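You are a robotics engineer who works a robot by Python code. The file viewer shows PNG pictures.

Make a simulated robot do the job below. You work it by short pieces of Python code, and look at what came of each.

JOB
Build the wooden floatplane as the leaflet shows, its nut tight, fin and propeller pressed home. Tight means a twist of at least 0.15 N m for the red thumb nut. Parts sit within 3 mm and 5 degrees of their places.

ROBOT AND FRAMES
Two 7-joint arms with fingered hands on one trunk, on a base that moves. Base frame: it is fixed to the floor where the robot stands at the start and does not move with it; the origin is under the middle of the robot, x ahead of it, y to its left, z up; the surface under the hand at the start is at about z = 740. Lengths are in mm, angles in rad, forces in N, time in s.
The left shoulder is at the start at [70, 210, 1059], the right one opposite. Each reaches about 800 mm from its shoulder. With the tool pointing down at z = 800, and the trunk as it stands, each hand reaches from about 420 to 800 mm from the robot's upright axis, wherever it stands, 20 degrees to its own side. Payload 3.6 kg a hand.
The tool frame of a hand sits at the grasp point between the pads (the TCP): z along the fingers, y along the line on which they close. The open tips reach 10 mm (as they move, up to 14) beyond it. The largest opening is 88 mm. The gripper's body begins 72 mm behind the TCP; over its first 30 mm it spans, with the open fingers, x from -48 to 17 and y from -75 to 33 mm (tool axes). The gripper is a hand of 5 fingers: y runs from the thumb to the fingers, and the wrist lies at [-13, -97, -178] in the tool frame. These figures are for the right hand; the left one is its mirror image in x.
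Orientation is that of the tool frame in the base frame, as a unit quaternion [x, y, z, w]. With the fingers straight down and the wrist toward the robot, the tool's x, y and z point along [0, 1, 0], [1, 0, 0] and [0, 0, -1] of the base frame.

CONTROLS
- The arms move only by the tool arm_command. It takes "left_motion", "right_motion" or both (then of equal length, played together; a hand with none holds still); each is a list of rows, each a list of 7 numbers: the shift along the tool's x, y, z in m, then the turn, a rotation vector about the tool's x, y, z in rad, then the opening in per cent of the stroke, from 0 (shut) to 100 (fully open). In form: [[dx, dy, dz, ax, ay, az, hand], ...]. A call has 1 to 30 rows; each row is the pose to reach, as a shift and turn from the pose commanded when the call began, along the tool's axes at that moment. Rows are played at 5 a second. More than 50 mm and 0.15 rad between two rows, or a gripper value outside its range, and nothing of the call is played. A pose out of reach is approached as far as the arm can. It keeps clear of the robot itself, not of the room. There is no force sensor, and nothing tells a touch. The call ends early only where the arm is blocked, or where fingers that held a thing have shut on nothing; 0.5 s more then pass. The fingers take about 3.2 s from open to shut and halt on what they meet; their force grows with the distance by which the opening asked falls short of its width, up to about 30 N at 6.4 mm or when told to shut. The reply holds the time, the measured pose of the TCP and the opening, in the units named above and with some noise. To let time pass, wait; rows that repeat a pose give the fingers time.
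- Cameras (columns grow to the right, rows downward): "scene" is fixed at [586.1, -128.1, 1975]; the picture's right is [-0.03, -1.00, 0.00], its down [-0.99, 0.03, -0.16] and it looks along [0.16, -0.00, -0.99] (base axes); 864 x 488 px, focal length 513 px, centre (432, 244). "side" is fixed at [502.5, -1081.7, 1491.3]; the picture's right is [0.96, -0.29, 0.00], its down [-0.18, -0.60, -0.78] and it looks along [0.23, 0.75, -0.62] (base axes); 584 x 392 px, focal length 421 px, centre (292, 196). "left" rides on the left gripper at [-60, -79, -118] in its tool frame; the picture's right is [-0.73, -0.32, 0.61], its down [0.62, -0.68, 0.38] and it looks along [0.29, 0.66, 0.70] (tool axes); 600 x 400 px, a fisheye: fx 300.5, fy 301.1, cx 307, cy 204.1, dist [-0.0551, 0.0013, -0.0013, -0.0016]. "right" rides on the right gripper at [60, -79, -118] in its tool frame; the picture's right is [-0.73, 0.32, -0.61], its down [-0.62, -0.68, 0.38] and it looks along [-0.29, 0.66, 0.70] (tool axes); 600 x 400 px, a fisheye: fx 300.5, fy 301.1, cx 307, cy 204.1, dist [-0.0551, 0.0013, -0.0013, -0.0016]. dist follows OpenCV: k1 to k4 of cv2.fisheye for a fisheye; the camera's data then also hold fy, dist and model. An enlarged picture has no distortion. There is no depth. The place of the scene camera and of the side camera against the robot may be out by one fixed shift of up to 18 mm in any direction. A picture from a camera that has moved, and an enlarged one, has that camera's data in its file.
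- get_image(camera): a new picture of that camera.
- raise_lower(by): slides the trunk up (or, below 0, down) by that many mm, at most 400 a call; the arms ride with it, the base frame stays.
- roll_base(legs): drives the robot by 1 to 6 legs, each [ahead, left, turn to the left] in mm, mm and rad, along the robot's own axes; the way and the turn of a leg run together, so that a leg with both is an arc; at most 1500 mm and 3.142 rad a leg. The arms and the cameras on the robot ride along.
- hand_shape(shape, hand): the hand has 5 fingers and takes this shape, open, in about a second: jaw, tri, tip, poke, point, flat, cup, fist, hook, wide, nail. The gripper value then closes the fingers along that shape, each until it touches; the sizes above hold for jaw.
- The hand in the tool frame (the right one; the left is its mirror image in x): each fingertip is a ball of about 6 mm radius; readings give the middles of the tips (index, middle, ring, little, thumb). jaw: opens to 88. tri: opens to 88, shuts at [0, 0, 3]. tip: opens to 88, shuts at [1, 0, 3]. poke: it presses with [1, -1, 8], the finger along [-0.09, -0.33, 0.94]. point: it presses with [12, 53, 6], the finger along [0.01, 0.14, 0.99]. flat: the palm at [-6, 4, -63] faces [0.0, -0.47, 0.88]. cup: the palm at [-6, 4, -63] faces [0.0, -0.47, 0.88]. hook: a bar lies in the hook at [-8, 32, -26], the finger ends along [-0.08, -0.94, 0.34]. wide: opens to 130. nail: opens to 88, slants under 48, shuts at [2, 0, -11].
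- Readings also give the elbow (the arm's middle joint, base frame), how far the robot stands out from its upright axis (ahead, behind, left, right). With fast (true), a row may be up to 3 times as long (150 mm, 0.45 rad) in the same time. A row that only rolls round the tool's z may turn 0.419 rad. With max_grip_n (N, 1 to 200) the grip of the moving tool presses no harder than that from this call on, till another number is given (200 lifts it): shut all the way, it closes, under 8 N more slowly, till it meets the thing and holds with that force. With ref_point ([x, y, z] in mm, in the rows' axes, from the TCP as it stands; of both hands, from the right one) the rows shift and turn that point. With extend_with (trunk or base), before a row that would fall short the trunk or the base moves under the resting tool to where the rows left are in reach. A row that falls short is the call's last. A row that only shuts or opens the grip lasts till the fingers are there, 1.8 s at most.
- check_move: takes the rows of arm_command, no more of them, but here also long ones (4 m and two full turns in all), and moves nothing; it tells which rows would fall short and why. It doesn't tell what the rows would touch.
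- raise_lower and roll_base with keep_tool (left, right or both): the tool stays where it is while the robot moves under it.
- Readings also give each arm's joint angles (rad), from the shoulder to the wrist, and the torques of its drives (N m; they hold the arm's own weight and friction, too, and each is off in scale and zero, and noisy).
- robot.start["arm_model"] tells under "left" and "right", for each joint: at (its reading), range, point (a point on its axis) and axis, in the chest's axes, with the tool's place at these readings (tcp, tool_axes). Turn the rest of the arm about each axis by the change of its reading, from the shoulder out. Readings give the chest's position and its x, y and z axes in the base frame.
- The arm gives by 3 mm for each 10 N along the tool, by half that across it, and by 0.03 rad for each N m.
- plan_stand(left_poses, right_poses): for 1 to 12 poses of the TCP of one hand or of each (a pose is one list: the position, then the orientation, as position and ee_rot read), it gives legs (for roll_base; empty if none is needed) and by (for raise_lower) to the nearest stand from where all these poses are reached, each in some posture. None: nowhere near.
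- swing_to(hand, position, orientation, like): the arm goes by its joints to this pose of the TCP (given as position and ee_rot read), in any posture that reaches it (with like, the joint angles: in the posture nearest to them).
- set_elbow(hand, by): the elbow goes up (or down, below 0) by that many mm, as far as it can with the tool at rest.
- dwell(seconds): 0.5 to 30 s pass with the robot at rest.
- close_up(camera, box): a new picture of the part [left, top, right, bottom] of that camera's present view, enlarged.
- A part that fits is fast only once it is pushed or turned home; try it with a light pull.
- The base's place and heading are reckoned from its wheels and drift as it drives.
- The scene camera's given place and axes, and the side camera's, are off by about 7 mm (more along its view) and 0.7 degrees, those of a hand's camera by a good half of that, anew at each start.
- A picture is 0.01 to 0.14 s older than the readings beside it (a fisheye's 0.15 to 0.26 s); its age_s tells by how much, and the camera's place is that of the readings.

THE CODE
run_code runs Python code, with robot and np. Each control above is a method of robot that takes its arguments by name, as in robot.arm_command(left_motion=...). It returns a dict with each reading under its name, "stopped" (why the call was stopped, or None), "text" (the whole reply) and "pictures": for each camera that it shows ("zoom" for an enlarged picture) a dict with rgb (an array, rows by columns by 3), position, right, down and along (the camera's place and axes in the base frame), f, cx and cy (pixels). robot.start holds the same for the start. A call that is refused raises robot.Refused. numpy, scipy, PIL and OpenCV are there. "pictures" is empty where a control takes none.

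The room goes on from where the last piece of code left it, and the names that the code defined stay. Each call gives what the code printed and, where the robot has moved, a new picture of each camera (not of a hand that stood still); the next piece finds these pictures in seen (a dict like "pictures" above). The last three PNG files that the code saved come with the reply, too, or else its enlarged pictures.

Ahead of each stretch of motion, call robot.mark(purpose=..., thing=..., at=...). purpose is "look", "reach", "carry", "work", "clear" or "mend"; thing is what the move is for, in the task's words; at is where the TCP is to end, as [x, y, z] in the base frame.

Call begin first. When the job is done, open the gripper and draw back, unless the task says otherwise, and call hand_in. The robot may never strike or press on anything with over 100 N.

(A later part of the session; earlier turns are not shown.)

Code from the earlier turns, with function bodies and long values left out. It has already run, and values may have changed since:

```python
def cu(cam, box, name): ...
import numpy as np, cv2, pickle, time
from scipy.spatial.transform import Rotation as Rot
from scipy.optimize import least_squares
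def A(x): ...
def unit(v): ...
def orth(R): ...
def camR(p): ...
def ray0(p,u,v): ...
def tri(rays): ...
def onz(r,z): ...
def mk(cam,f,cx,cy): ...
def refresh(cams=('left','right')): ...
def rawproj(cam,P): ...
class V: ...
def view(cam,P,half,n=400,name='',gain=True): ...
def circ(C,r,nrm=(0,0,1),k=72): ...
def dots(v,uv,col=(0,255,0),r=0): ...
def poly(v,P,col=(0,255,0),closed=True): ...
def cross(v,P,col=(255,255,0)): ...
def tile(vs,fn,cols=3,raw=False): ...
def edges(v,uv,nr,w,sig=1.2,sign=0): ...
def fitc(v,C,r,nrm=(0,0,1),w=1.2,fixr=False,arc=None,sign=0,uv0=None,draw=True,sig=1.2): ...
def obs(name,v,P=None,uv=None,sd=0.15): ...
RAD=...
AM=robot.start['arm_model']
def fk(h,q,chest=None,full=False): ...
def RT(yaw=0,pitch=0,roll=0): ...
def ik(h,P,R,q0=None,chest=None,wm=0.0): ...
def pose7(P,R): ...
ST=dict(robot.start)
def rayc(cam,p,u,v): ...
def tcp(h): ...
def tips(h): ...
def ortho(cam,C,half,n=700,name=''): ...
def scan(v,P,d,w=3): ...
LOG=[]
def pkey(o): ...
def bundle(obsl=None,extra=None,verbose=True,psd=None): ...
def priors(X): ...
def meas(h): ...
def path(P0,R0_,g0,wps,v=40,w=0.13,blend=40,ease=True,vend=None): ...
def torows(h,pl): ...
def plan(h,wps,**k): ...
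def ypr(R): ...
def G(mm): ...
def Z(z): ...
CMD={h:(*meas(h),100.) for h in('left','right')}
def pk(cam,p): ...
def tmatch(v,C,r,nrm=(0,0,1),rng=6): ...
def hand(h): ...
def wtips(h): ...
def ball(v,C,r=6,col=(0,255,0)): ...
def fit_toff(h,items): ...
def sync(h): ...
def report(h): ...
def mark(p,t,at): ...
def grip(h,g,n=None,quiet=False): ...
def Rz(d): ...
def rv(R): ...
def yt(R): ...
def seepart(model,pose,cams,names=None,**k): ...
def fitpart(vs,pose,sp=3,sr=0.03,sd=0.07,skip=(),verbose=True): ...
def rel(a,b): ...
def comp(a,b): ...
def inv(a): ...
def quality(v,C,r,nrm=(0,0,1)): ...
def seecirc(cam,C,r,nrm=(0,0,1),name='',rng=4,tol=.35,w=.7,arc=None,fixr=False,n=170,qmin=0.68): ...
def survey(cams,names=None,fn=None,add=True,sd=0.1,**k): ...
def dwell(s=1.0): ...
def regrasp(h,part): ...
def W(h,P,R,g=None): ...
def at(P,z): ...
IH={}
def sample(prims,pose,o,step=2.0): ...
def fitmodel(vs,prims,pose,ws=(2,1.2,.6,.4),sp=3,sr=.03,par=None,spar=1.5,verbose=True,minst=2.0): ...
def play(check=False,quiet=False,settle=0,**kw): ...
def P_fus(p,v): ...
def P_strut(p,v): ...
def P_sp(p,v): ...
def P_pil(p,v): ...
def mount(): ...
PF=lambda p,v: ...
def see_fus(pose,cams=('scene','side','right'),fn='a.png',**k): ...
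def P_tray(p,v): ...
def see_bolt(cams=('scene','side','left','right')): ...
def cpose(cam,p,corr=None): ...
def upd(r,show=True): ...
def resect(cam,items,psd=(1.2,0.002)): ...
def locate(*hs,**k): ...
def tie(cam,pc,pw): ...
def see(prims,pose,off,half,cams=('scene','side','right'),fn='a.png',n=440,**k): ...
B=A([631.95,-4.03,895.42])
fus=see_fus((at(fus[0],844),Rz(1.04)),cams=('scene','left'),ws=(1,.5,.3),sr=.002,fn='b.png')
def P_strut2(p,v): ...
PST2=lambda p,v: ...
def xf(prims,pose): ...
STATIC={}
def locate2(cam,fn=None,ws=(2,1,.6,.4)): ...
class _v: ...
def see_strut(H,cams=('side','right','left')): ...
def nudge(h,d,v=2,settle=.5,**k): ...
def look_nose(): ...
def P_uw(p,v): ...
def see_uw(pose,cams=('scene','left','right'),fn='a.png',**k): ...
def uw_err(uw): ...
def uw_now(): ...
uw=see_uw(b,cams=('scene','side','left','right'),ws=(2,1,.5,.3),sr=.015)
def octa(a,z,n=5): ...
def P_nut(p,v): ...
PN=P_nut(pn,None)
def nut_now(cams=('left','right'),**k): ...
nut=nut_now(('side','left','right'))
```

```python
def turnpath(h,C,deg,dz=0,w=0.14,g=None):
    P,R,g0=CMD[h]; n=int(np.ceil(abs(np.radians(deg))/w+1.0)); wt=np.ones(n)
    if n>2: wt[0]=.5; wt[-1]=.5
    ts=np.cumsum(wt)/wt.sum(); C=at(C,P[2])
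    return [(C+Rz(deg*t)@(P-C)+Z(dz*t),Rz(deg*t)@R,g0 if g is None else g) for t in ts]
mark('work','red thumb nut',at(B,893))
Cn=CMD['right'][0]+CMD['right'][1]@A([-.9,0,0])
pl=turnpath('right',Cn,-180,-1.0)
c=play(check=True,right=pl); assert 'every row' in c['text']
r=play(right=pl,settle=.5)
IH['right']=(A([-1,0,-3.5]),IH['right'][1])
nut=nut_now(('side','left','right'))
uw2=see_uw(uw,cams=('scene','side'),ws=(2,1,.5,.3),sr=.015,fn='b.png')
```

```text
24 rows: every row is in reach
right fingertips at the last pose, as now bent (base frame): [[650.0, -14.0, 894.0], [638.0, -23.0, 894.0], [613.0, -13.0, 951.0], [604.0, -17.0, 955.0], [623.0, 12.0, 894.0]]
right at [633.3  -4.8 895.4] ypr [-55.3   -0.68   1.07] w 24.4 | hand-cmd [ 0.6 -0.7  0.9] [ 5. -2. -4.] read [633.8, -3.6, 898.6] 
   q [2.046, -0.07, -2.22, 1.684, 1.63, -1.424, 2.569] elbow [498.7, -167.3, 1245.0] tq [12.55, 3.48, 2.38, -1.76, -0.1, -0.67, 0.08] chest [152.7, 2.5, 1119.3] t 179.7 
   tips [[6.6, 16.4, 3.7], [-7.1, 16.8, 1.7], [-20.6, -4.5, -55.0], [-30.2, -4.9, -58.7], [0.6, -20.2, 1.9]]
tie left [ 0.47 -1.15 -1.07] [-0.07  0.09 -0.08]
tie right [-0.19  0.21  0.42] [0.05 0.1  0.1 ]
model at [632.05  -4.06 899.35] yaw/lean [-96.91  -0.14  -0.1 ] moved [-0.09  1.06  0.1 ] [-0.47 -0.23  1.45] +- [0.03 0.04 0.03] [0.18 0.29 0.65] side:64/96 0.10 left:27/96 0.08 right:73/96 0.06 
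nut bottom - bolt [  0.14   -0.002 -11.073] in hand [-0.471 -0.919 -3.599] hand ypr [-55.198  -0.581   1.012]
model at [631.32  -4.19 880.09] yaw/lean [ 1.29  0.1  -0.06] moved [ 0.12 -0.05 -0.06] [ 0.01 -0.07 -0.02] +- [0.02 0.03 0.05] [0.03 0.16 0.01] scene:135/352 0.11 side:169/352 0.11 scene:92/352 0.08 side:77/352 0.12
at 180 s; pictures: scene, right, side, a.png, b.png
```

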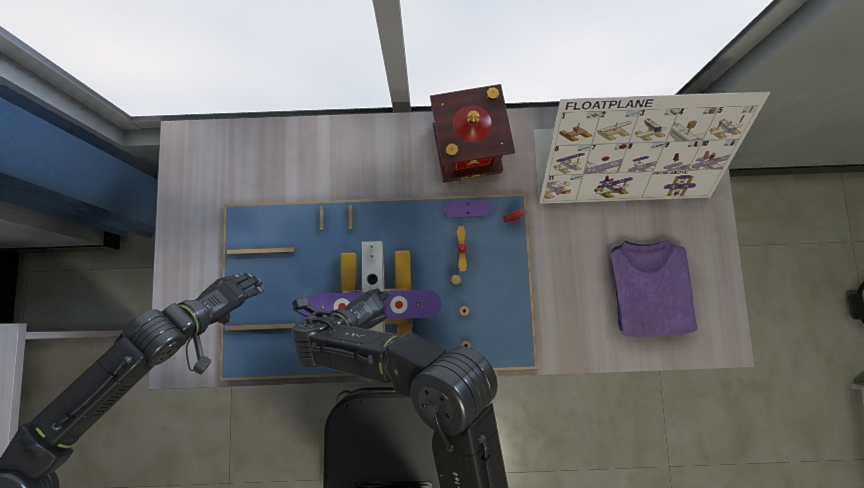

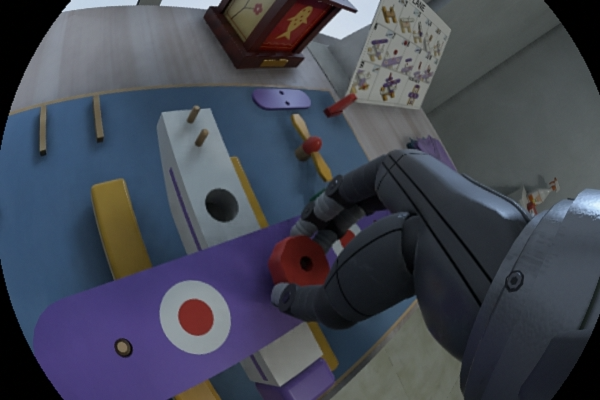

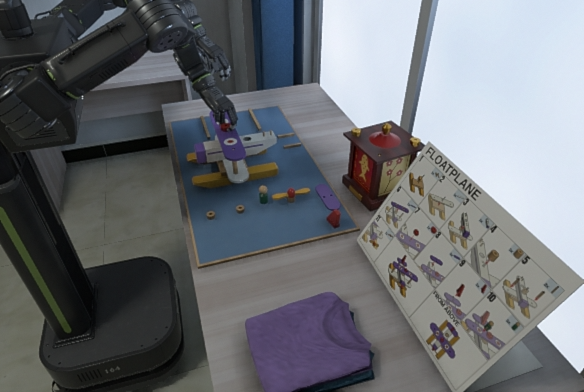

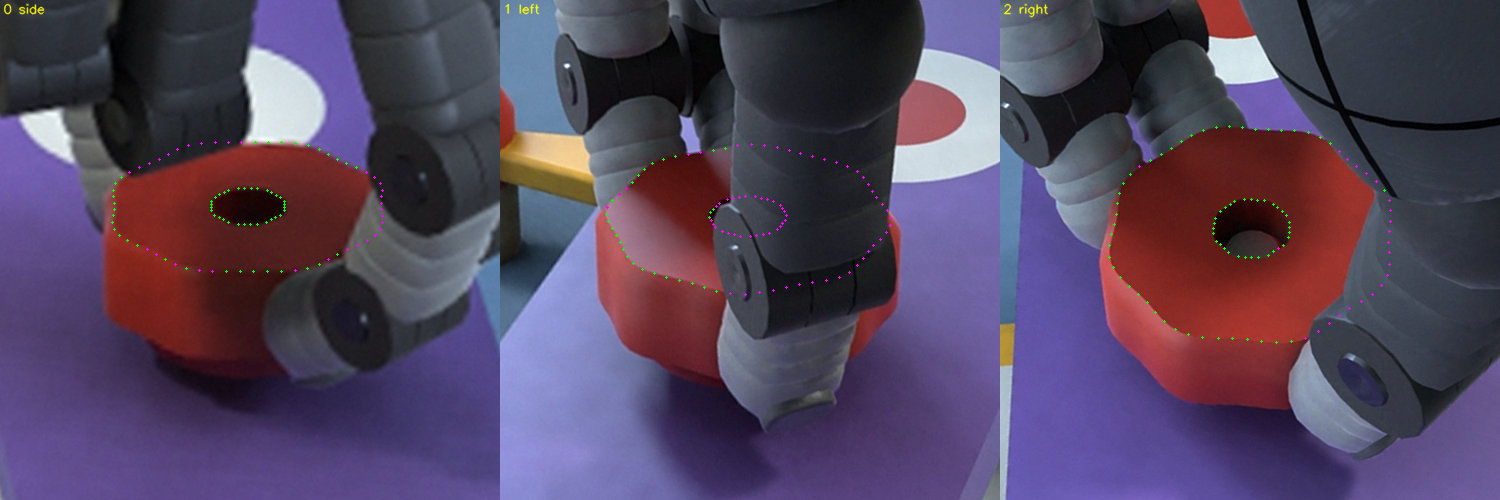

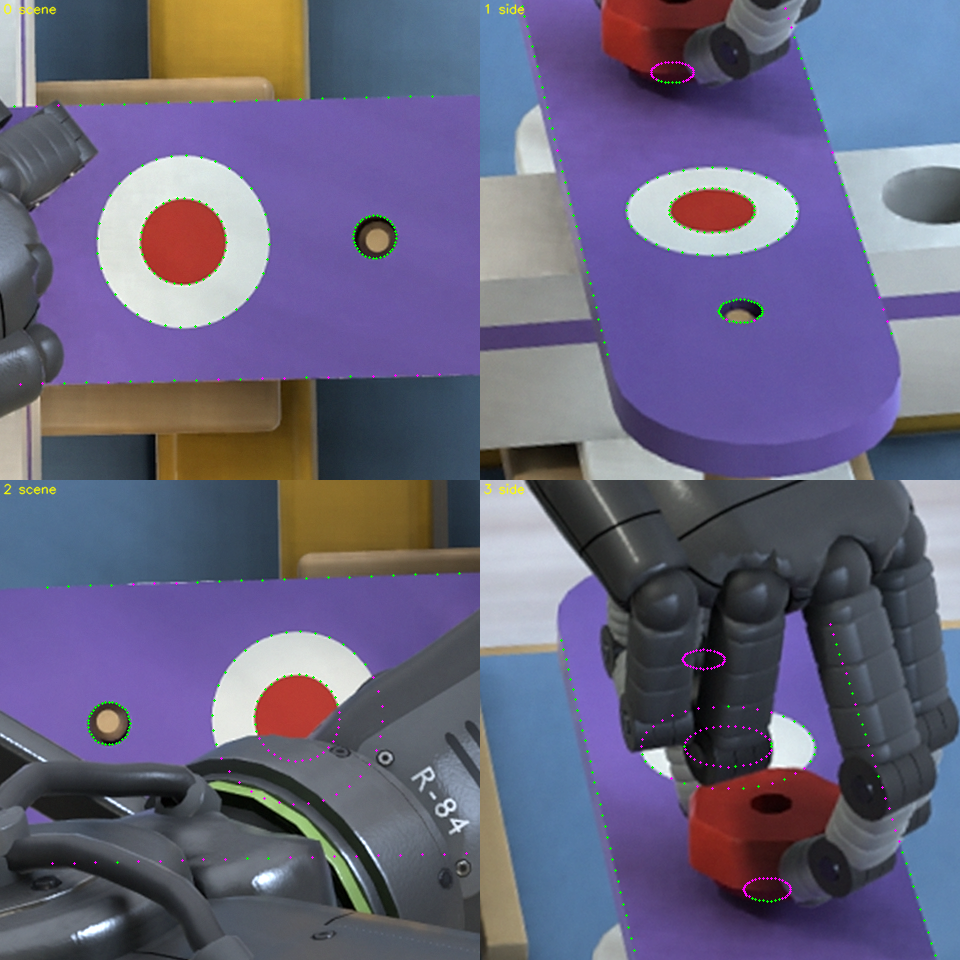

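```python
def nut_static(z,yaw,cams=('side','right'),fn='a.png'):
    for c in cams:
        if c in('left','right'): locate2(c)
    return see(PN,(at(B,z),Rz(yaw)),[0,0,-5],28,cams=cams,n=460,ws=(2,1.4,1,.6,.4,.3),sr=.08,fn=fn)
def rewind(zn):
    """open, wind the wrist back; zn = nut top"""
    y0=ypr(CMD['right'][1])[0]; P=at(B,zn-3.6)
    play(right=[(CMD['right'][0],CMD['right'][1],G(47))],quiet=True)
    CM=CMD['right']; CMD['right']=(P,RT(y0+5),G(47)); pl=[CMD['right']]+turnpath('right',P,130-y0-5,w=.26); CMD['right']=CM
    play(right=pl,quiet=True)
def advance(deg=-180,n=14,w=.19):
    grip('right',0,n,quiet=True)
    play(right=turnpath('right',CMD['right'][0],deg,w=w),settle=.5)
rewind(899.35)
nut=nut_static(899.35,-96.9); report('right')
advance()
nut=nut_static(898.7,83); report('right')
```

```text
tie right [-1.62  1.55 -0.5 ] [ 0.09 -0.   -0.24]
model at [632.03  -4.01 899.34] yaw/lean [-97.67   0.23   0.12] moved [ 0.08  0.02 -0.01] [-0.12  0.23 -0.77] +- [0.03 0.09 0.08] [0.16 0.24 0.6 ] side:84/96 0.10 right:95/96 0.05 
right at [632.9  -3.2 894.9] ypr [129.7   -0.2   -0.26] w 46.1 | hand-cmd [ 0.9  0.9 -0.8] [ 6. -1. -5.] read [632.9, -4.4, 898.4] 
   q [1.581, 0.37, -1.724, 1.351, 2.26, -1.285, -1.438] elbow [516.2, -295.0, 1115.3] tq [15.2, 0.44, 6.56, -0.16, 0.62, 0.14, 0.07] chest [154.7, 1.3, 1118.4] t 185.1 
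   tips [[7.3, 28.3, 2.3], [-7.3, 29.0, 3.8], [-21.0, -5.4, -47.2], [-30.7, -6.5, -52.2], [0.6, -29.6, 2.4]]
right at [632.8  -8.1 894. ] ypr [-50.17  -0.07   0.04] w 23.7 | hand-cmd [ 0.8 -4.  -1.7] [-0. -1. -3.] read [632.6, -4.0, 897.5] 
   q [2.037, -0.037, -2.203, 1.723, 1.574, -1.412, 2.508] elbow [501.2, -174.3, 1241.9] tq [14.05, 3.12, 4.21, -2.64, -0.49, -0.38, 0.13] chest [153.0, 2.7, 1119.9] t 191.5 
   tips [[6.4, 18.0, 3.1], [-6.7, 15.8, 3.0], [-21.3, -3.3, -55.3], [-31.1, -5.1, -59.7], [1.3, -20.1, 1.8]]
tie right [-1.84  2.09  0.3 ] [0.09 0.06 0.17]
model at [632.05  -4.01 898.7 ] yaw/lean [78.84  0.21 -0.16] moved [0.1  0.02 0.  ] [ 0.15  0.21 -4.16] +- [0.03 0.04 0.03] [0.18 0.28 0.65] side:60/96 0.08 right:82/96 0.04 
right at [631.1  -5.8 894.2] ypr [-50.     0.04   0.05] w 23.7 | hand-cmd [-0.8 -1.7 -1.6] [ 1. -0.  0.] read [632.6, -4.0, 897.5] 
   q [2.037, -0.037, -2.203, 1.723, 1.574, -1.412, 2.508] elbow [501.2, -174.3, 1241.9] tq [14.05, 3.12, 4.21, -2.64, -0.49, -0.38, 0.13] chest [153.0, 2.7, 1119.9] t 191.5 
   tips [[6.4, 18.0, 3.1], [-6.7, 15.8, 3.0], [-21.3, -3.3, -55.3], [-31.1, -5.1, -59.7], [1.3, -20.1, 1.8]]
at 191 s; pictures: scene, right, side, a.png
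```

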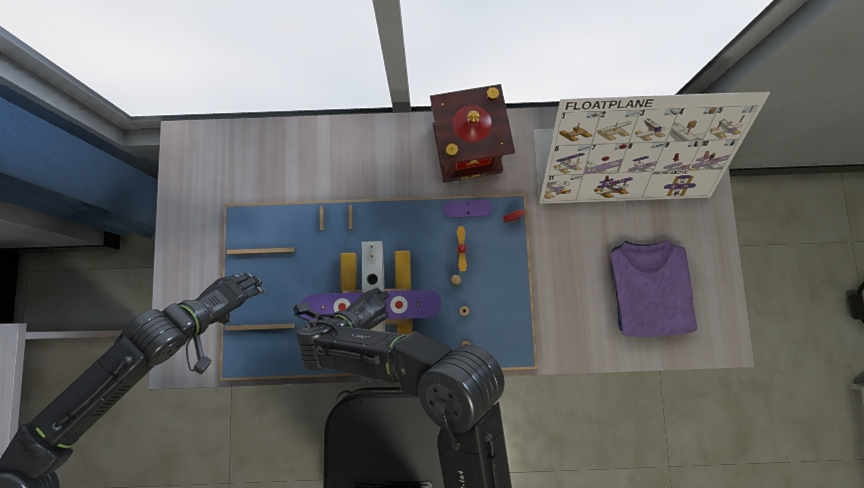

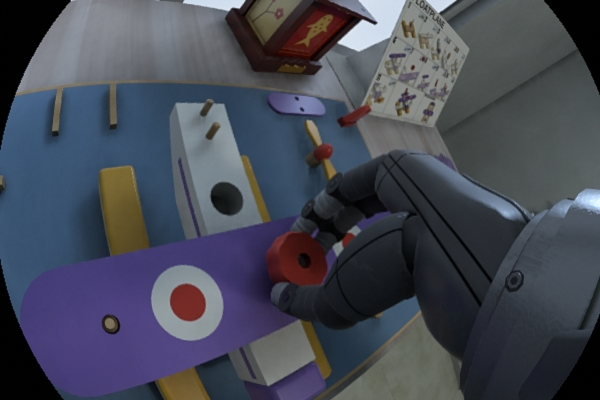

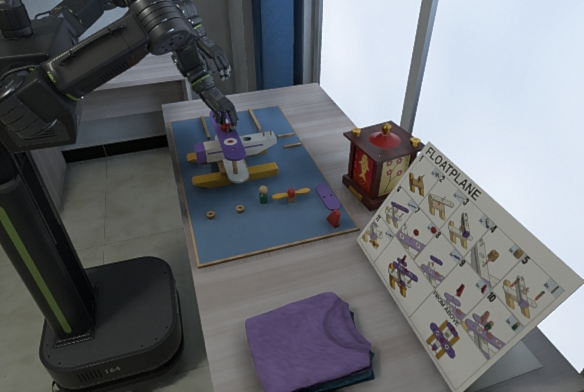

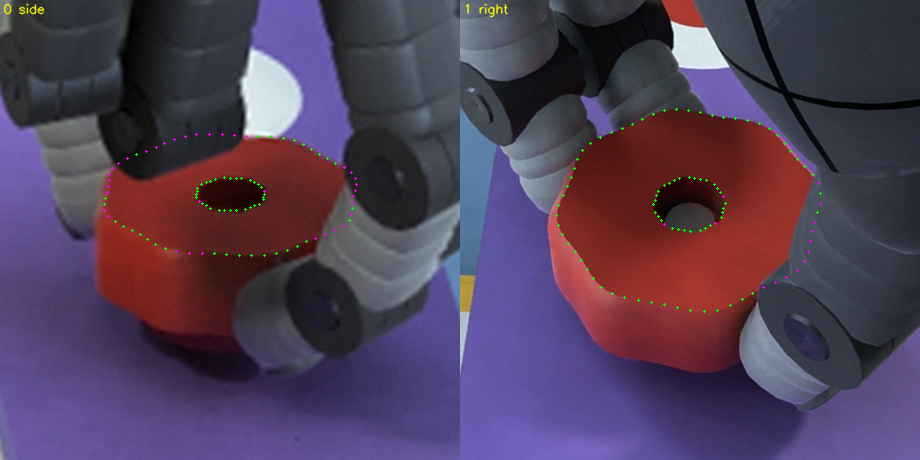

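```python
def rewind(zn):
    y0=ypr(CMD['right'][1])[0]; P=at(B,zn-2.8)+[0,.3,0]
    play(right=[(CMD['right'][0],CMD['right'][1],G(47))],quiet=True)
    CM=CMD['right']; CMD['right']=(P,RT(y0+5),G(47)); pl=[CMD['right']]+turnpath('right',P,130-y0-5,w=.26); CMD['right']=CM
    play(right=pl,quiet=True)
TQ=[]
for i in range(4):
    z0=nut[0][2]; y0=yt(nut[1])[0]
    rewind(z0); advance(); TQ.append(ST['right_joint torques'])
    nut=nut_static(z0-.63,y0-181)
    assert abs(z0-.63-nut[0][2])<.25 and np.linalg.norm(nut[0][:2]-B[:2])<1
```

```text
right at [632.4  -5.  894.3] ypr [-50.04  -0.14   0.71] w 23.2 | hand-cmd [ 0.4 -1.2 -1.6] [  6. -11.  -1.] read [631.7, -4.8, 898.5] 
   q [2.042, -0.038, -2.206, 1.726, 1.571, -1.407, 2.519] elbow [500.1, -174.6, 1242.1] tq [14.76, 2.96, 4.86, -3.43, -0.99, -0.05, 0.27] chest [153.5, 1.4, 1118.9] t 202.9 
   tips [[7.3, 18.6, 3.3], [-6.8, 16.5, 3.9], [-22.2, -4.4, -55.3], [-31.5, -4.2, -59.0], [0.8, -19.8, 1.5]]
tie right [-1.24 -0.53  0.54] [ 0.07 -0.04  0.09]
model at [631.99  -3.92 898.18] yaw/lean [-102.46    0.04   -0.23] moved [0.04 0.11 0.1 ] [ 0.23  0.04 -0.3 ] +- [0.04 0.04 0.04] [0.2  0.37 0.7 ] side:42/96 0.15 right:80/96 0.03 
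right at [632.2  -4.4 893.3] ypr [-49.96  -0.18   0.22] w 23.0 | hand-cmd [ 0.2 -0.6 -2.1] [ 0. -5.  1.] read [631.9, -2.9, 896.3] 
   q [2.039, -0.04, -2.203, 1.717, 1.574, -1.412, 2.51] elbow [501.1, -173.5, 1244.4] tq [14.26, 3.82, 4.18, -2.3, -0.43, -0.47, 0.1] chest [153.7, 2.4, 1118.6] t 214.4 
   tips [[7.7, 17.0, 2.6], [-8.4, 17.1, 2.9], [-21.2, -4.1, -55.5], [-31.0, -5.9, -58.5], [0.8, -20.2, 2.0]]
tie right [ 0.08 -0.5   1.28] [ 0.13 -0.07 -0.05]
model at [631.99  -3.91 897.51] yaw/lean [77.85 -0.22 -0.28] moved [ 0.04  0.12 -0.04] [ 0.28 -0.23  1.31] +- [0.04 0.05 0.05] [0.21 0.36 0.71] side:35/96 0.13 right:81/96 0.03 
right at [633.9  -4.5 892.1] ypr [-49.87  -0.03   0.16] w 22.0 | hand-cmd [ 2.  -0.8 -2.6] [ 1. -2.  2.] read [632.2, -3.9, 896.2] 
   q [2.032, -0.037, -2.199, 1.719, 1.571, -1.417, 2.506] elbow [500.0, -173.4, 1239.3] tq [13.73, 2.01, 5.65, -1.81, -0.11, 0.11, 0.11] chest [153.7, 1.7, 1118.9] t 225.8 
   tips [[7.9, 16.9, 3.7], [-6.7, 17.3, 3.9], [-20.4, -4.3, -55.0], [-31.4, -4.3, -59.0], [0.9, -20.1, 2.0]]
tie right [-2.11 -0.63  1.4 ] [0.06 0.06 0.06]
model at [632.    -3.94 896.87] yaw/lean [-103.47   -0.03   -0.3 ] moved [ 0.05  0.09 -0.01] [ 0.3  -0.03 -0.32] +- [0.04 0.05 0.05] [0.22 0.36 0.72] side:44/96 0.16 right:78/96 0.04 
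right at [633.1  -5.  893.5] ypr [-49.77  -0.1    0.19] w 23.5 | hand-cmd [ 1.2 -1.2 -0.6] [ 1. -4.  4.] read [633.0, -2.6, 895.5] 
   q [2.032, -0.04, -2.203, 1.716, 1.569, -1.412, 2.508] elbow [499.1, -173.3, 1240.1] tq [13.79, 3.47, 4.36, -1.81, -0.28, -0.26, 0.09] chest [152.6, 2.6, 1119.5] t 237.3 
   tips [[7.2, 17.6, 3.0], [-7.7, 17.4, 2.6], [-22.2, -3.4, -54.7], [-31.3, -4.6, -59.3], [-1.1, -19.1, 3.3]]
tie right [-0.99  0.59  0.11] [ 0.09 -0.    0.02]
model at [631.99  -3.88 896.27] yaw/lean [76.83 -0.03 -0.22] moved [0.04 0.15 0.03] [ 0.21 -0.03  1.3 ] +- [0.04 0.04 0.05] [0.21 0.34 0.72] side:41/96 0.14 right:78/96 0.03
at 237 s; pictures: scene, side, a.png
```

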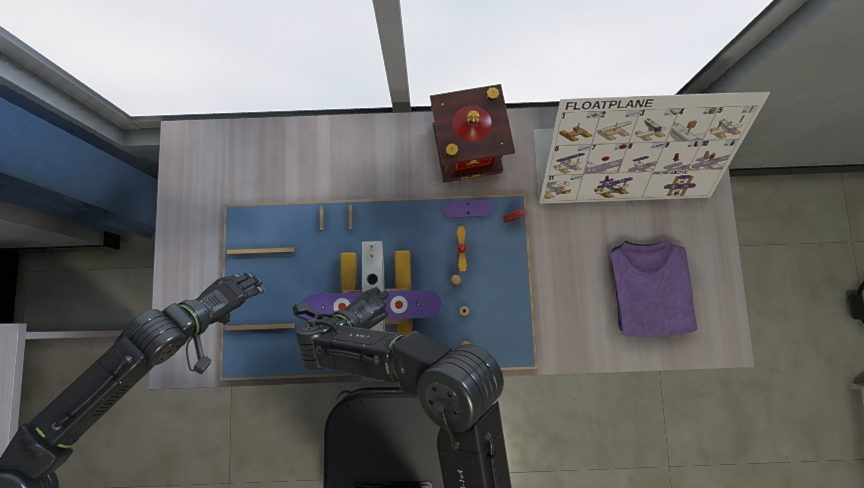

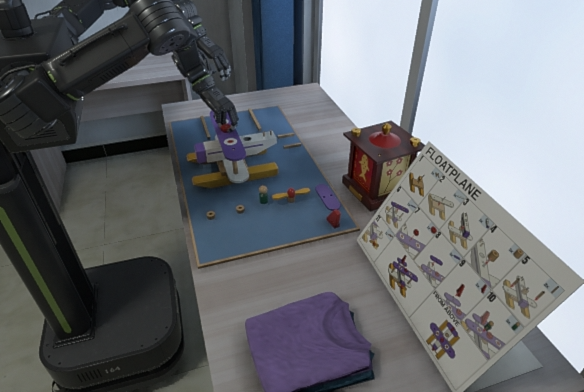

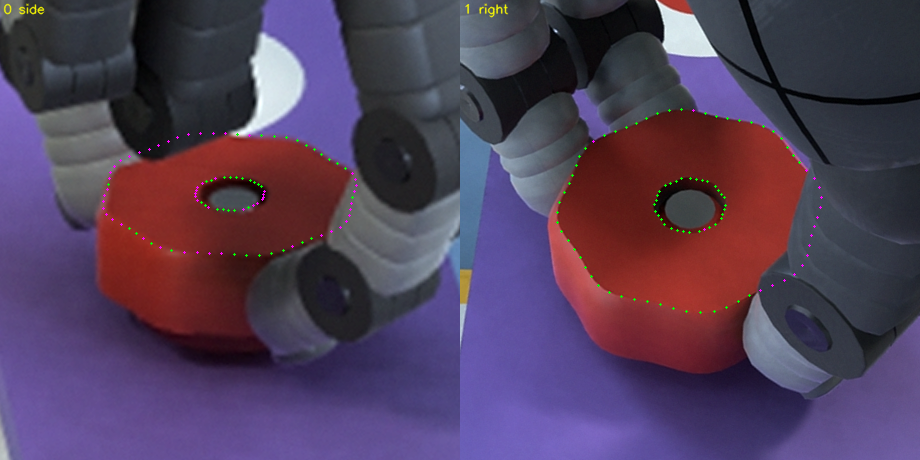

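```python
z0=nut[0][2]; y0=yt(nut[1])[0]
rewind(z0); advance(); nut=nut_static(z0-.63,y0-181)
lib18=r'''
def greg(h,q):
    m=AM[h]; R=np.eye(3); t=np.zeros(3); P=[];AX=[];RS=[]
    for i in range(7):
        p=A(m['point'][i]); a=unit(m['axis'][i]); P.append((R@p+t)/1000); AX.append(R@a)
        Ri=Rot.from_rotvec(a*(q[i]-m['at'][i])).as_matrix(); t=t+R@(p-Ri@p); R=R@Ri; RS.append(R)
    Y=np.zeros((7,28)); g=A([0,0,9.81])
    for k in range(7):
        for i in range(k+1):
            Y[i,4*k]=AX[i]@np.cross(P[k]-P[i],g)
            for c in range(3): Y[i,4*k+1+c]=AX[i]@np.cross(RS[k][:,c],g)*0.1
    return Y
GM={}; TSD=A([.35,.35,.17,.2,.045,.04,.03])
def fitgrav(h):
    D={tuple(L['st'][h+'_joint torques']):L['st'][h+'_joint angles'] for L in LOG}
    T=A(list(D.keys())); Y=A([greg(h,q) for q in D.values()])
    def f(x): return np.r_[(((Y@x[:28])*(1+x[28:35])+x[35:]-T)/TSD).ravel(),x[:28]/3,x[28:35]/.04,x[35:]/(TSD*2)]
    s=least_squares(f,np.zeros(42)); s=least_squares(f,s.x,loss='cauchy',f_scale=1.5); GM[h]=s.x
    r=s.fun[:T.size].reshape(-1,7)*TSD; print(h,len(T),'res',1.48*np.median(np.abs(r),0).round(3),'scale',s.x[28:35],'zero',s.x[35:])
def wrench(h,st=None,point=None):
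    """force (N) and moment (N m) that the hand exerts, base axes, about the TCP"""
    st=st or ST; q=st[h+'_joint angles']; x=GM[h]; tau=(A(st[h+'_joint torques'])-x[35:])/(1+x[28:35])-greg(h,q)@x[:28]
    p,R,P,AX=fk(h,q,chest=[0,0,0],full=True); J=np.c_[np.cross(AX,(p-P)/1000),AX]/TSD[:,None]
    Pr=np.diag(1/A([30,30,30,.15,.15,1])**2); C=np.linalg.inv(J.T@J+Pr)
    return C@J.T@(tau/TSD),np.sqrt(np.diag(C))
'''
exec(lib18); fitgrav('right'); fitgrav('left')
for L in LOG[-22:]: print(L['st']['clock'],L['st']['right_width'],*wrench('right',L['st']))
```

```text
right at [633.5  -5.3 892.7] ypr [-49.89  -0.21   0.14] w 21.7 | hand-cmd [ 1.6 -1.6 -0.7] [-1. -4.  2.] read [633.5, -3.5, 895.2] 
   q [2.023, -0.033, -2.194, 1.717, 1.559, -1.424, 2.51] elbow [502.8, -178.2, 1238.1] tq [12.66, 2.51, 4.3, -1.3, 0.08, -0.03, 0.04] chest [153.5, 1.9, 1118.2] t 248.8 
   tips [[7.5, 16.1, 2.5], [-8.7, 16.9, 3.9], [-21.2, -3.3, -54.9], [-30.4, -5.0, -59.6], [-0.3, -19.7, 1.4]]
tie right [-1.3  -0.09 -0.22] [ 0.12 -0.01  0.02]
model at [632.02  -3.99 895.53] yaw/lean [-103.07   -0.15   -0.2 ] moved [ 0.07  0.04 -0.11] [ 0.2  -0.15  1.1 ] +- [0.04 0.04 0.05] [0.2  0.37 0.71] side:38/96 0.13 right:80/96 0.03 
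right 133 res [0.364 0.348 0.129 0.191 0.047 0.044 0.033] scale [ 0.01   0.009  0.015 -0.077  0.013 -0.018 -0.002] zero [ 0.047  0.818 -0.044  0.128  0.005  0.186  0.086]
left 133 res [0.158 0.216 0.064 0.073 0.018 0.015 0.015] scale [ 0.011 -0.01   0.007 -0.008  0.009 -0.008 -0.   ] zero [ 0.09   0.409  0.249  1.63  -0.123 -0.033 -0.085]
202.4 23.3 [ 3.132  2.117  1.857  0.016  0.017 -0.028] [0.555 0.617 0.584 0.125 0.099 0.074]
202.9 23.2 [ 3.342  2.151  1.255 -0.081 -0.036 -0.068] [0.555 0.617 0.584 0.125 0.099 0.074]
204.4 46.9 [-0.045  0.126 -0.046 -0.01   0.004  0.005] [0.553 0.618 0.581 0.125 0.099 0.074]
208.0 46.6 [-0.059 -0.411  0.14   0.087 -0.01  -0.028] [0.669 0.569 0.447 0.103 0.125 0.078]
209.8 23.8 [-1.348 -0.739  0.264  0.035  0.006 -0.025] [0.669 0.569 0.447 0.103 0.125 0.078]
213.9 23.0 [ 0.327 -0.742  1.159 -0.135  0.006 -0.136] [0.555 0.617 0.582 0.125 0.099 0.074]
214.4 23.0 [ 0.353 -1.102  1.495  0.064 -0.02   0.058] [0.555 0.618 0.581 0.125 0.099 0.074]
216.2 47.4 [-0.085  0.12  -0.05  -0.008 -0.024  0.01 ] [0.554 0.617 0.581 0.125 0.099 0.074]
219.5 47.7 [ 0.771  0.024 -0.245 -0.024  0.096  0.089] [0.672 0.568 0.446 0.103 0.125 0.078]
221.3 24.0 [-1.391 -0.834  1.244  0.072 -0.085 -0.072] [0.67  0.568 0.446 0.103 0.125 0.078]
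225.3 22.0 [-1.058  2.23   1.495 -0.085 -0.017 -0.049] [0.553 0.618 0.581 0.126 0.099 0.073]
225.8 22.0 [-1.771  2.523  1.252 -0.031 -0.052 -0.01 ] [0.553 0.617 0.58  0.126 0.099 0.073]
227.6 46.4 [-0.145  0.112 -0.087 -0.01  -0.03   0.01 ] [0.552 0.618 0.58  0.126 0.099 0.073]
230.9 47.0 [ 0.452  0.149 -0.224 -0.053  0.071  0.052] [0.672 0.569 0.446 0.103 0.125 0.079]
232.7 25.3 [-1.269 -0.442  0.46  -0.015 -0.031 -0.038] [0.671 0.568 0.447 0.103 0.125 0.078]
236.8 23.5 [-0.436  0.433  0.631 -0.134  0.002 -0.136] [0.554 0.617 0.582 0.126 0.099 0.074]
237.3 23.5 [-0.557 -0.596  0.484  0.104 -0.081  0.094] [0.554 0.617 0.582 0.126 0.099 0.074]
239.1 46.6 [ 0.013  0.101 -0.061 -0.015  0.002 -0.007] [0.554 0.617 0.582 0.126 0.099 0.074]
242.5 46.6 [0.177 0.397 0.314 0.003 0.109 0.092] [0.671 0.568 0.447 0.103 0.126 0.078]
244.3 23.1 [ 0.682 -1.139 -0.382 -0.026  0.114  0.005] [0.671 0.568 0.447 0.103 0.125 0.078]
248.3 21.7 [-0.975  0.958 -1.669 -0.113  0.    -0.109] [0.553 0.619 0.578 0.126 0.099 0.074]
248.8 21.7 [-1.511  0.157 -1.811  0.033 -0.046  0.051] [0.553 0.619 0.578 0.126 0.099 0.074]
at 249 s; pictures: scene, side, a.png
```

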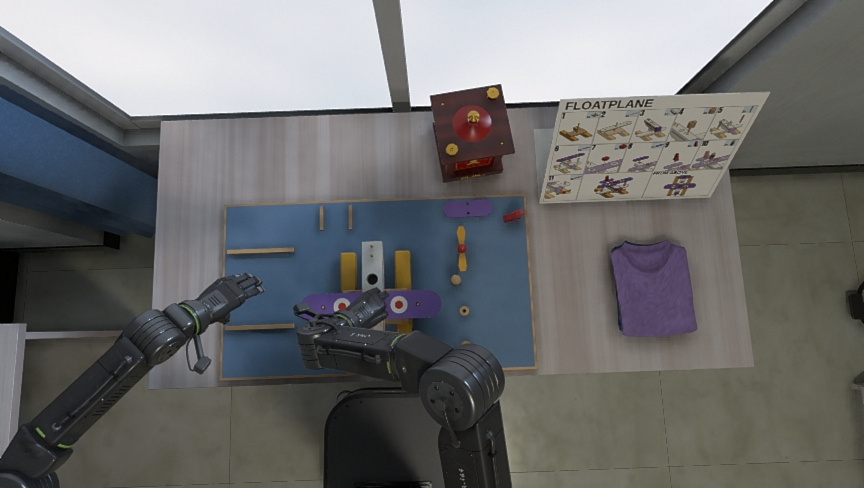

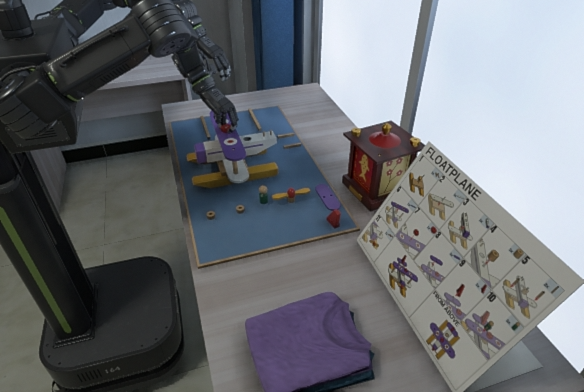

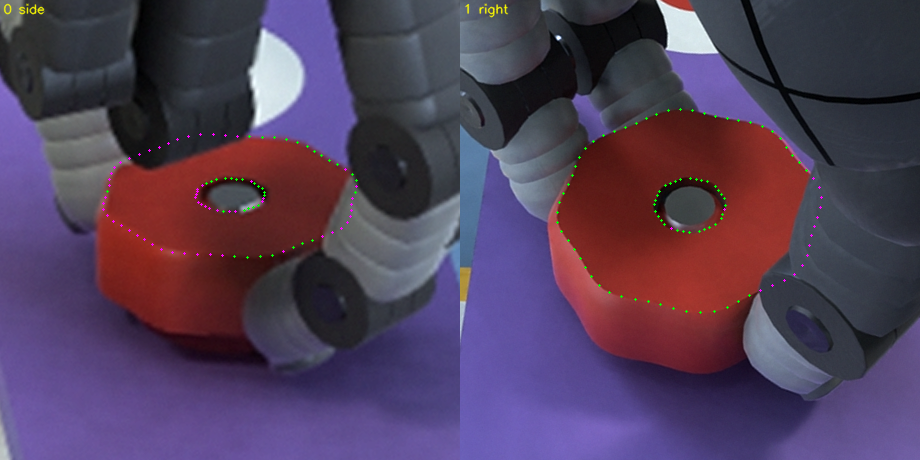

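```python
def nut_state(y,cams=('side','right')):
    global nut,uw2
    nut=nut_static(nut[0][2],y,cams)
    uw2=see_uw(uw2,cams=('scene','side'),ws=(3,2,1,.5,.3),sr=.02,fn='b.png')
    print('HAND yaw',ypr(hand('right')[1])[0].round(1),'cmd',ypr(CMD['right'][1])[0].round(1),'NUT yaw',yt(nut[1])[0],'z',nut[0][2].round(2),'WING yaw',yt(uw2[1])[0],'wrench',wrench('right',LOG[-2]['st'])[0],wrench('right')[0])
z0=nut[0][2]; y0=yt(nut[1])[0]
rewind(z0+.2); advance(-110,28)
nut_state(y0-110)
```

```text
right at [633.1  -4.5 891.2] ypr [19.95 -0.37  0.06] w 19.4 | hand-cmd [ 1.1 -0.8 -1.7] [ 3. -6. -1.] read [633.3, -3.6, 895.5] 
   q [1.887, 0.422, -2.068, 2.04, 0.941, -0.979, 1.553] elbow [499.5, -309.0, 1200.1] tq [12.53, 0.29, 5.82, 0.39, 0.07, 0.43, 0.13] chest [153.2, 1.3, 1119.0] t 259.2 
   tips [[8.5, 17.0, 3.5], [-6.3, 17.5, 3.0], [-21.4, -4.3, -55.5], [-31.2, -3.8, -59.1], [0.4, -19.4, 1.7]]
tie right [-0.34 -0.09  0.95] [0.04 0.08 0.04]
model at [632.2   -4.01 895.09] yaw/lean [147.05  -0.08  -0.27] moved [ 0.25  0.02 -0.44] [ 0.27 -0.08  0.12] +- [0.05 0.04 0.04] [0.21 0.28 0.73] side:58/96 0.10 right:69/96 0.07 
model at [631.52  -4.15 880.08] yaw/lean [ 1.23 -0.07 -0.06] moved [ 0.2   0.04 -0.01] [-0.   -0.17 -0.06] +- [0.01 0.03 0.03] [0.02 0.16 0.01] scene:138/352 0.12 side:162/352 0.10 scene:142/352 0.08 side:117/352 0.09 
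HAND yaw 20.0 cmd 20.0 NUT yaw 147.05 z 895.09 WING yaw 1.23 wrench [-2.38   0.742 -0.319 -0.133  0.106 -0.115] [-3.142  0.226 -0.2    0.034 -0.022 -0.004]
at 259 s; pictures: scene, right, side, a.png, b.png
```

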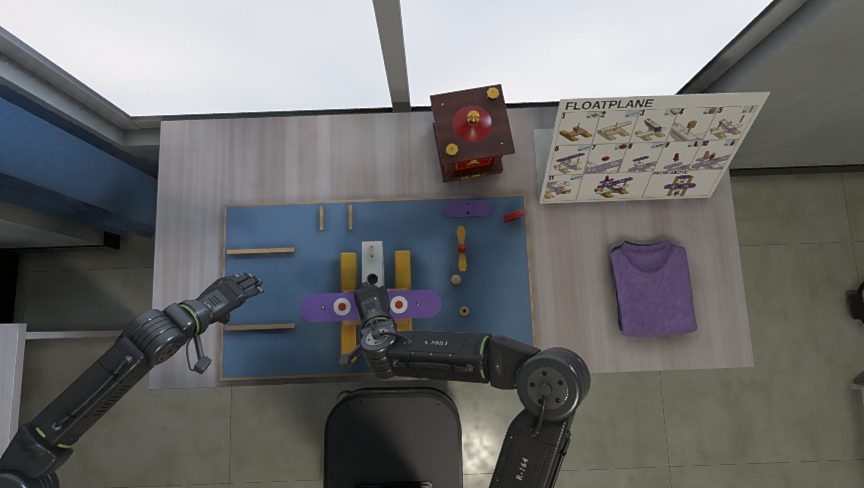

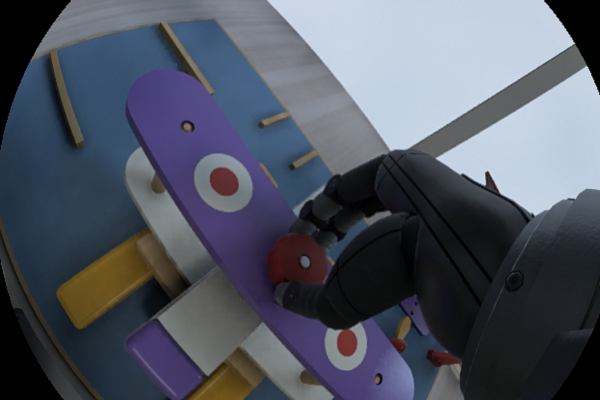

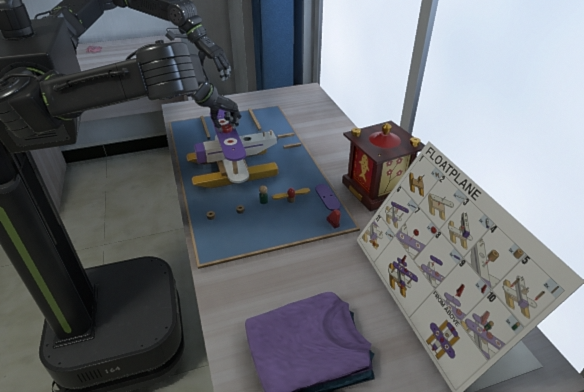

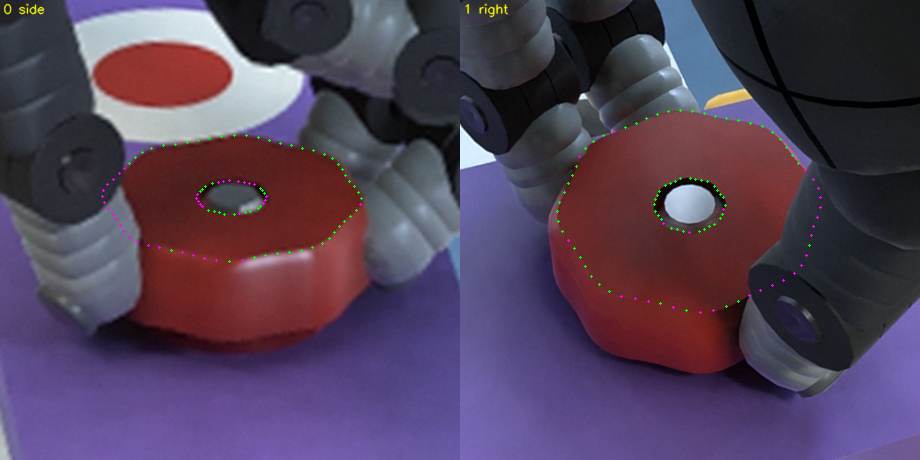

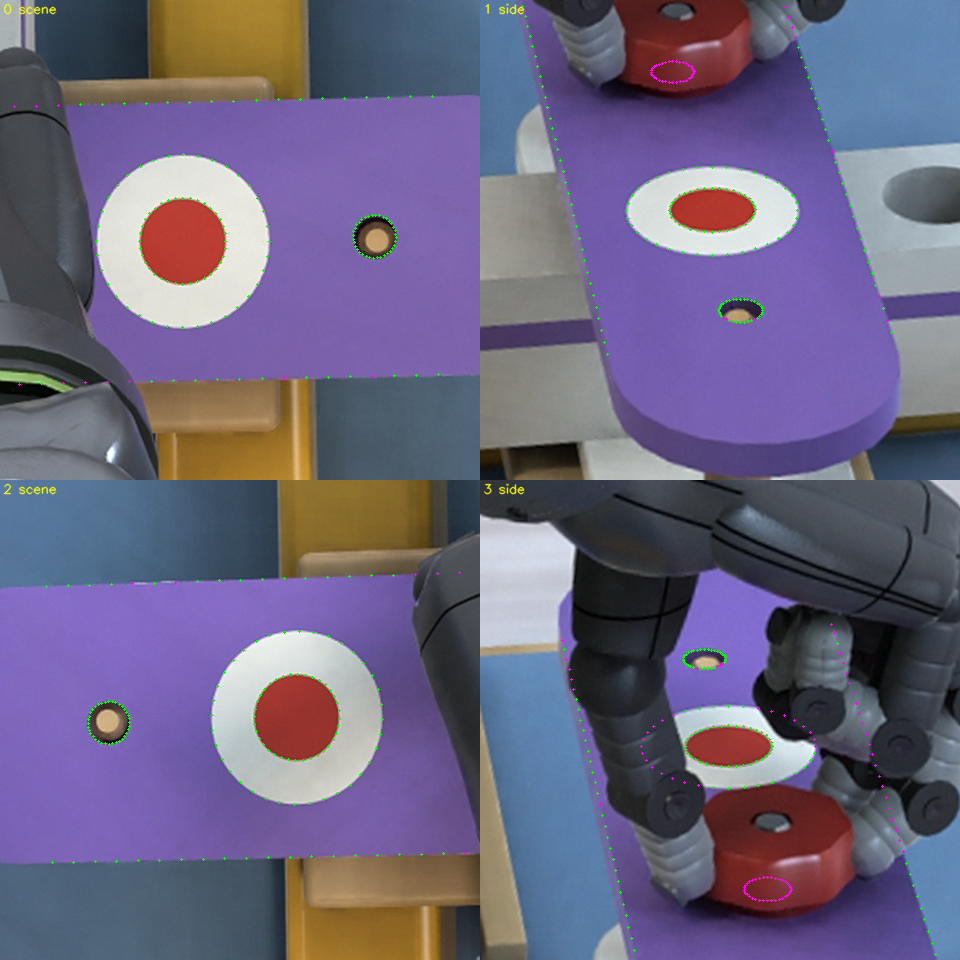

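```python
def more(deg,w=.1):
    y0=yt(nut[1])[0]; play(right=turnpath('right',CMD['right'][0],-deg,w=w),settle=.5); return y0
y0=more(25); nut_state(y0-22)
```

```text
right at [633.7  -4.8 892.5] ypr [-5.29  0.2   0.16] w 18.9 | hand-cmd [ 1.8 -1.1 -0.4] [ 3.  3. -5.] read [633.7, -4.0, 895.6] 
   q [1.913, 0.276, -2.07, 1.988, 1.052, -1.244, 1.96] elbow [511.0, -269.1, 1207.2] tq [14.26, 1.14, 7.09, -1.62, -0.88, 0.51, 0.22] chest [153.2, 1.2, 1118.5] t 261.4 
   tips [[10.1, 17.4, 3.3], [-6.9, 15.6, 2.6], [-21.4, -4.3, -55.5], [-31.2, -3.8, -59.1], [1.8, -19.3, 1.4]]
tie right [-1.8  -0.39 -0.92] [-0.04 -0.19  0.2 ]
model at [631.89  -3.76 895.12] yaw/lean [121.29  -0.23  -0.34] moved [-0.06  0.27  0.03] [ 0.35 -0.22 -3.76] +- [0.05 0.04 0.04] [0.23 0.3  0.71] side:37/96 0.11 right:77/96 0.03 
model at [631.77  -3.4  880.12] yaw/lean [ 1.11 -0.11 -0.07] moved [0.25 0.74 0.04] [ 0.01 -0.04 -0.12] +- [0.01 0.03 0.03] [0.02 0.18 0.01] scene:140/352 0.12 side:158/352 0.10 scene:144/352 0.08 side:95/352 0.09 
HAND yaw -5.1 cmd -5.0 NUT yaw 121.29 z 895.12 WING yaw 1.11 wrench [ 2.845  3.352  0.772 -0.13   0.038 -0.134] [1.706 3.046 1.339 0.071 0.059 0.049]
at 261 s; pictures: scene, right, side, a.png, b.png
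```

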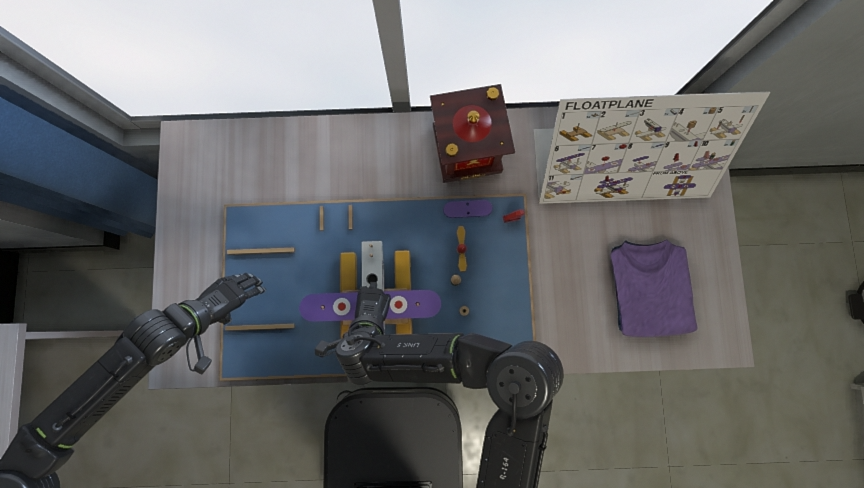

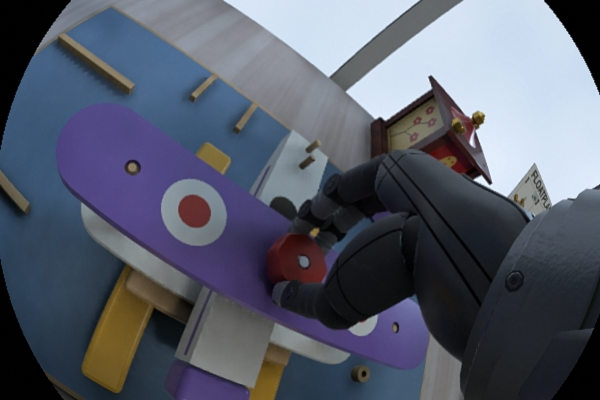

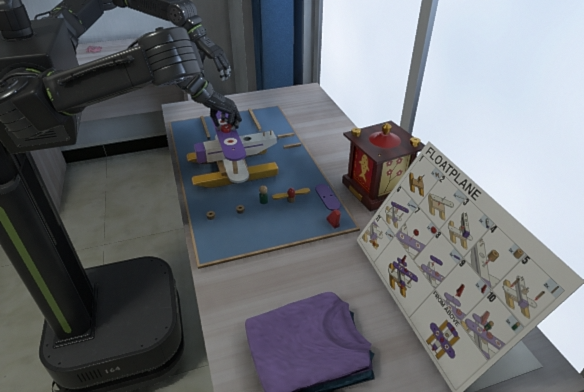

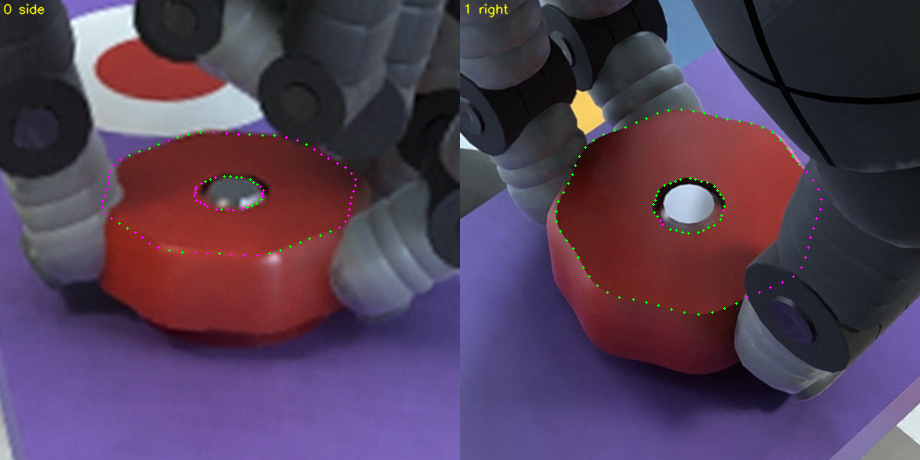

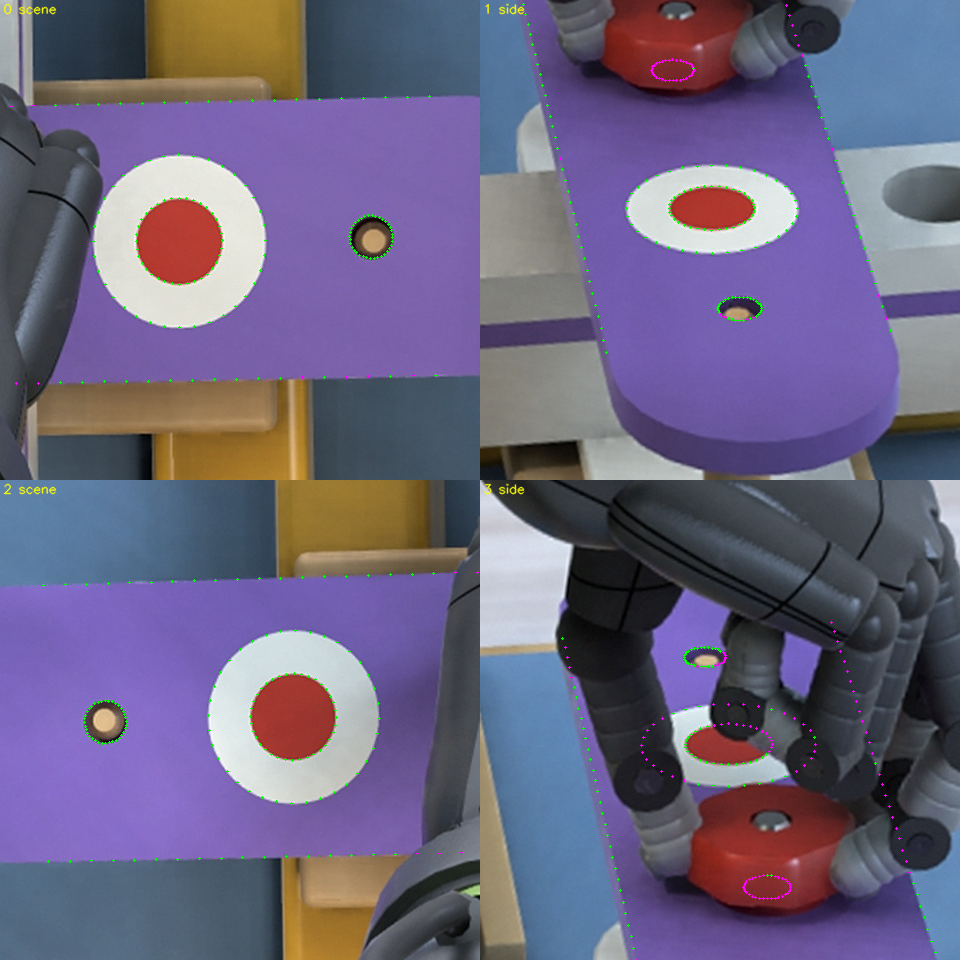

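```python
def follow(uwn):
    """move everything on the plane with the upper wing"""
    global B,fus,uw
    D=comp((at(uwn[0],0),Rz(yt(uwn[1])[0])),inv((at(uw[0],0),Rz(yt(uw[1])[0]))))
    B=D[0]+D[1]@B; fus=comp(D,fus); uw=comp(D,uw)
    STATIC['uw']=(STATIC['uw'][0],uw); STATIC['fus']=(STATIC['fus'][0],fus); RAD.pop('cockpit',None)
def nut_state(y,cams=('side','right')):
    global nut,uw2
    uw2=see_uw(uw2,cams=('scene','side'),ws=(4,3,2,1,.5,.3),sr=.03,fn='b.png'); follow(uw2)
    nut=nut_static(nut[0][2],y,cams)
    print('HAND yaw',ypr(hand('right')[1])[0].round(1),'cmd',ypr(CMD['right'][1])[0].round(1),'NUT yaw',yt(nut[1])[0],'z',nut[0][2].round(2),'WING yaw',yt(uw2[1])[0],'wrench',wrench('right',LOG[-2]['st'])[0],wrench('right')[0])
y0=more(20); nut_state(y0-18)
```

```text
right at [634.4  -6.3 891.1] ypr [-25.    -0.06   0.03] w 19.9 | hand-cmd [ 2.5 -2.6 -1.8] [-0. -1. -0.] read [633.3, -3.8, 895.4] 
   q [2.014, 0.101, -2.168, 1.894, 1.279, -1.3, 2.264] elbow [504.3, -218.8, 1238.0] tq [13.96, 1.34, 6.4, -2.08, -0.67, 0.21, 0.2] chest [152.8, 0.8, 1118.9] t 263.5 
   tips [[4.5, 18.1, 2.8], [-9.1, 15.0, 3.1], [-21.4, -4.3, -55.5], [-31.2, -3.8, -59.1], [4.9, -19.2, 2.0]]
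model at [631.72  -3.18 880.21] yaw/lean [ 1.05 -0.17 -0.17] moved [-0.05  0.22  0.09] [ 0.11 -0.06 -0.06] +- [0.02 0.03 0.06] [0.04 0.15 0.01] scene:137/352 0.11 side:161/352 0.12 scene:142/352 0.08 side:53/352 0.13 
tie right [-1.8   1.24  0.99] [-0.    0.09  0.07]
model at [632.66  -2.92 894.92] yaw/lean [87.51  0.21  0.02] moved [ 0.2   0.16 -0.19] [ -0.05   0.2  -15.78] +- [0.04 0.04 0.05] [0.25 0.32 0.74] side:44/96 0.13 right:75/96 0.06 
HAND yaw -24.9 cmd -25.0 NUT yaw 87.51 z 894.92 WING yaw 1.05 wrench [ 0.025  3.338  1.371 -0.027  0.027 -0.143] [ 0.201  3.319  1.806 -0.111 -0.047 -0.069]
at 264 s; pictures: scene, right, side, b.png, a.png
```

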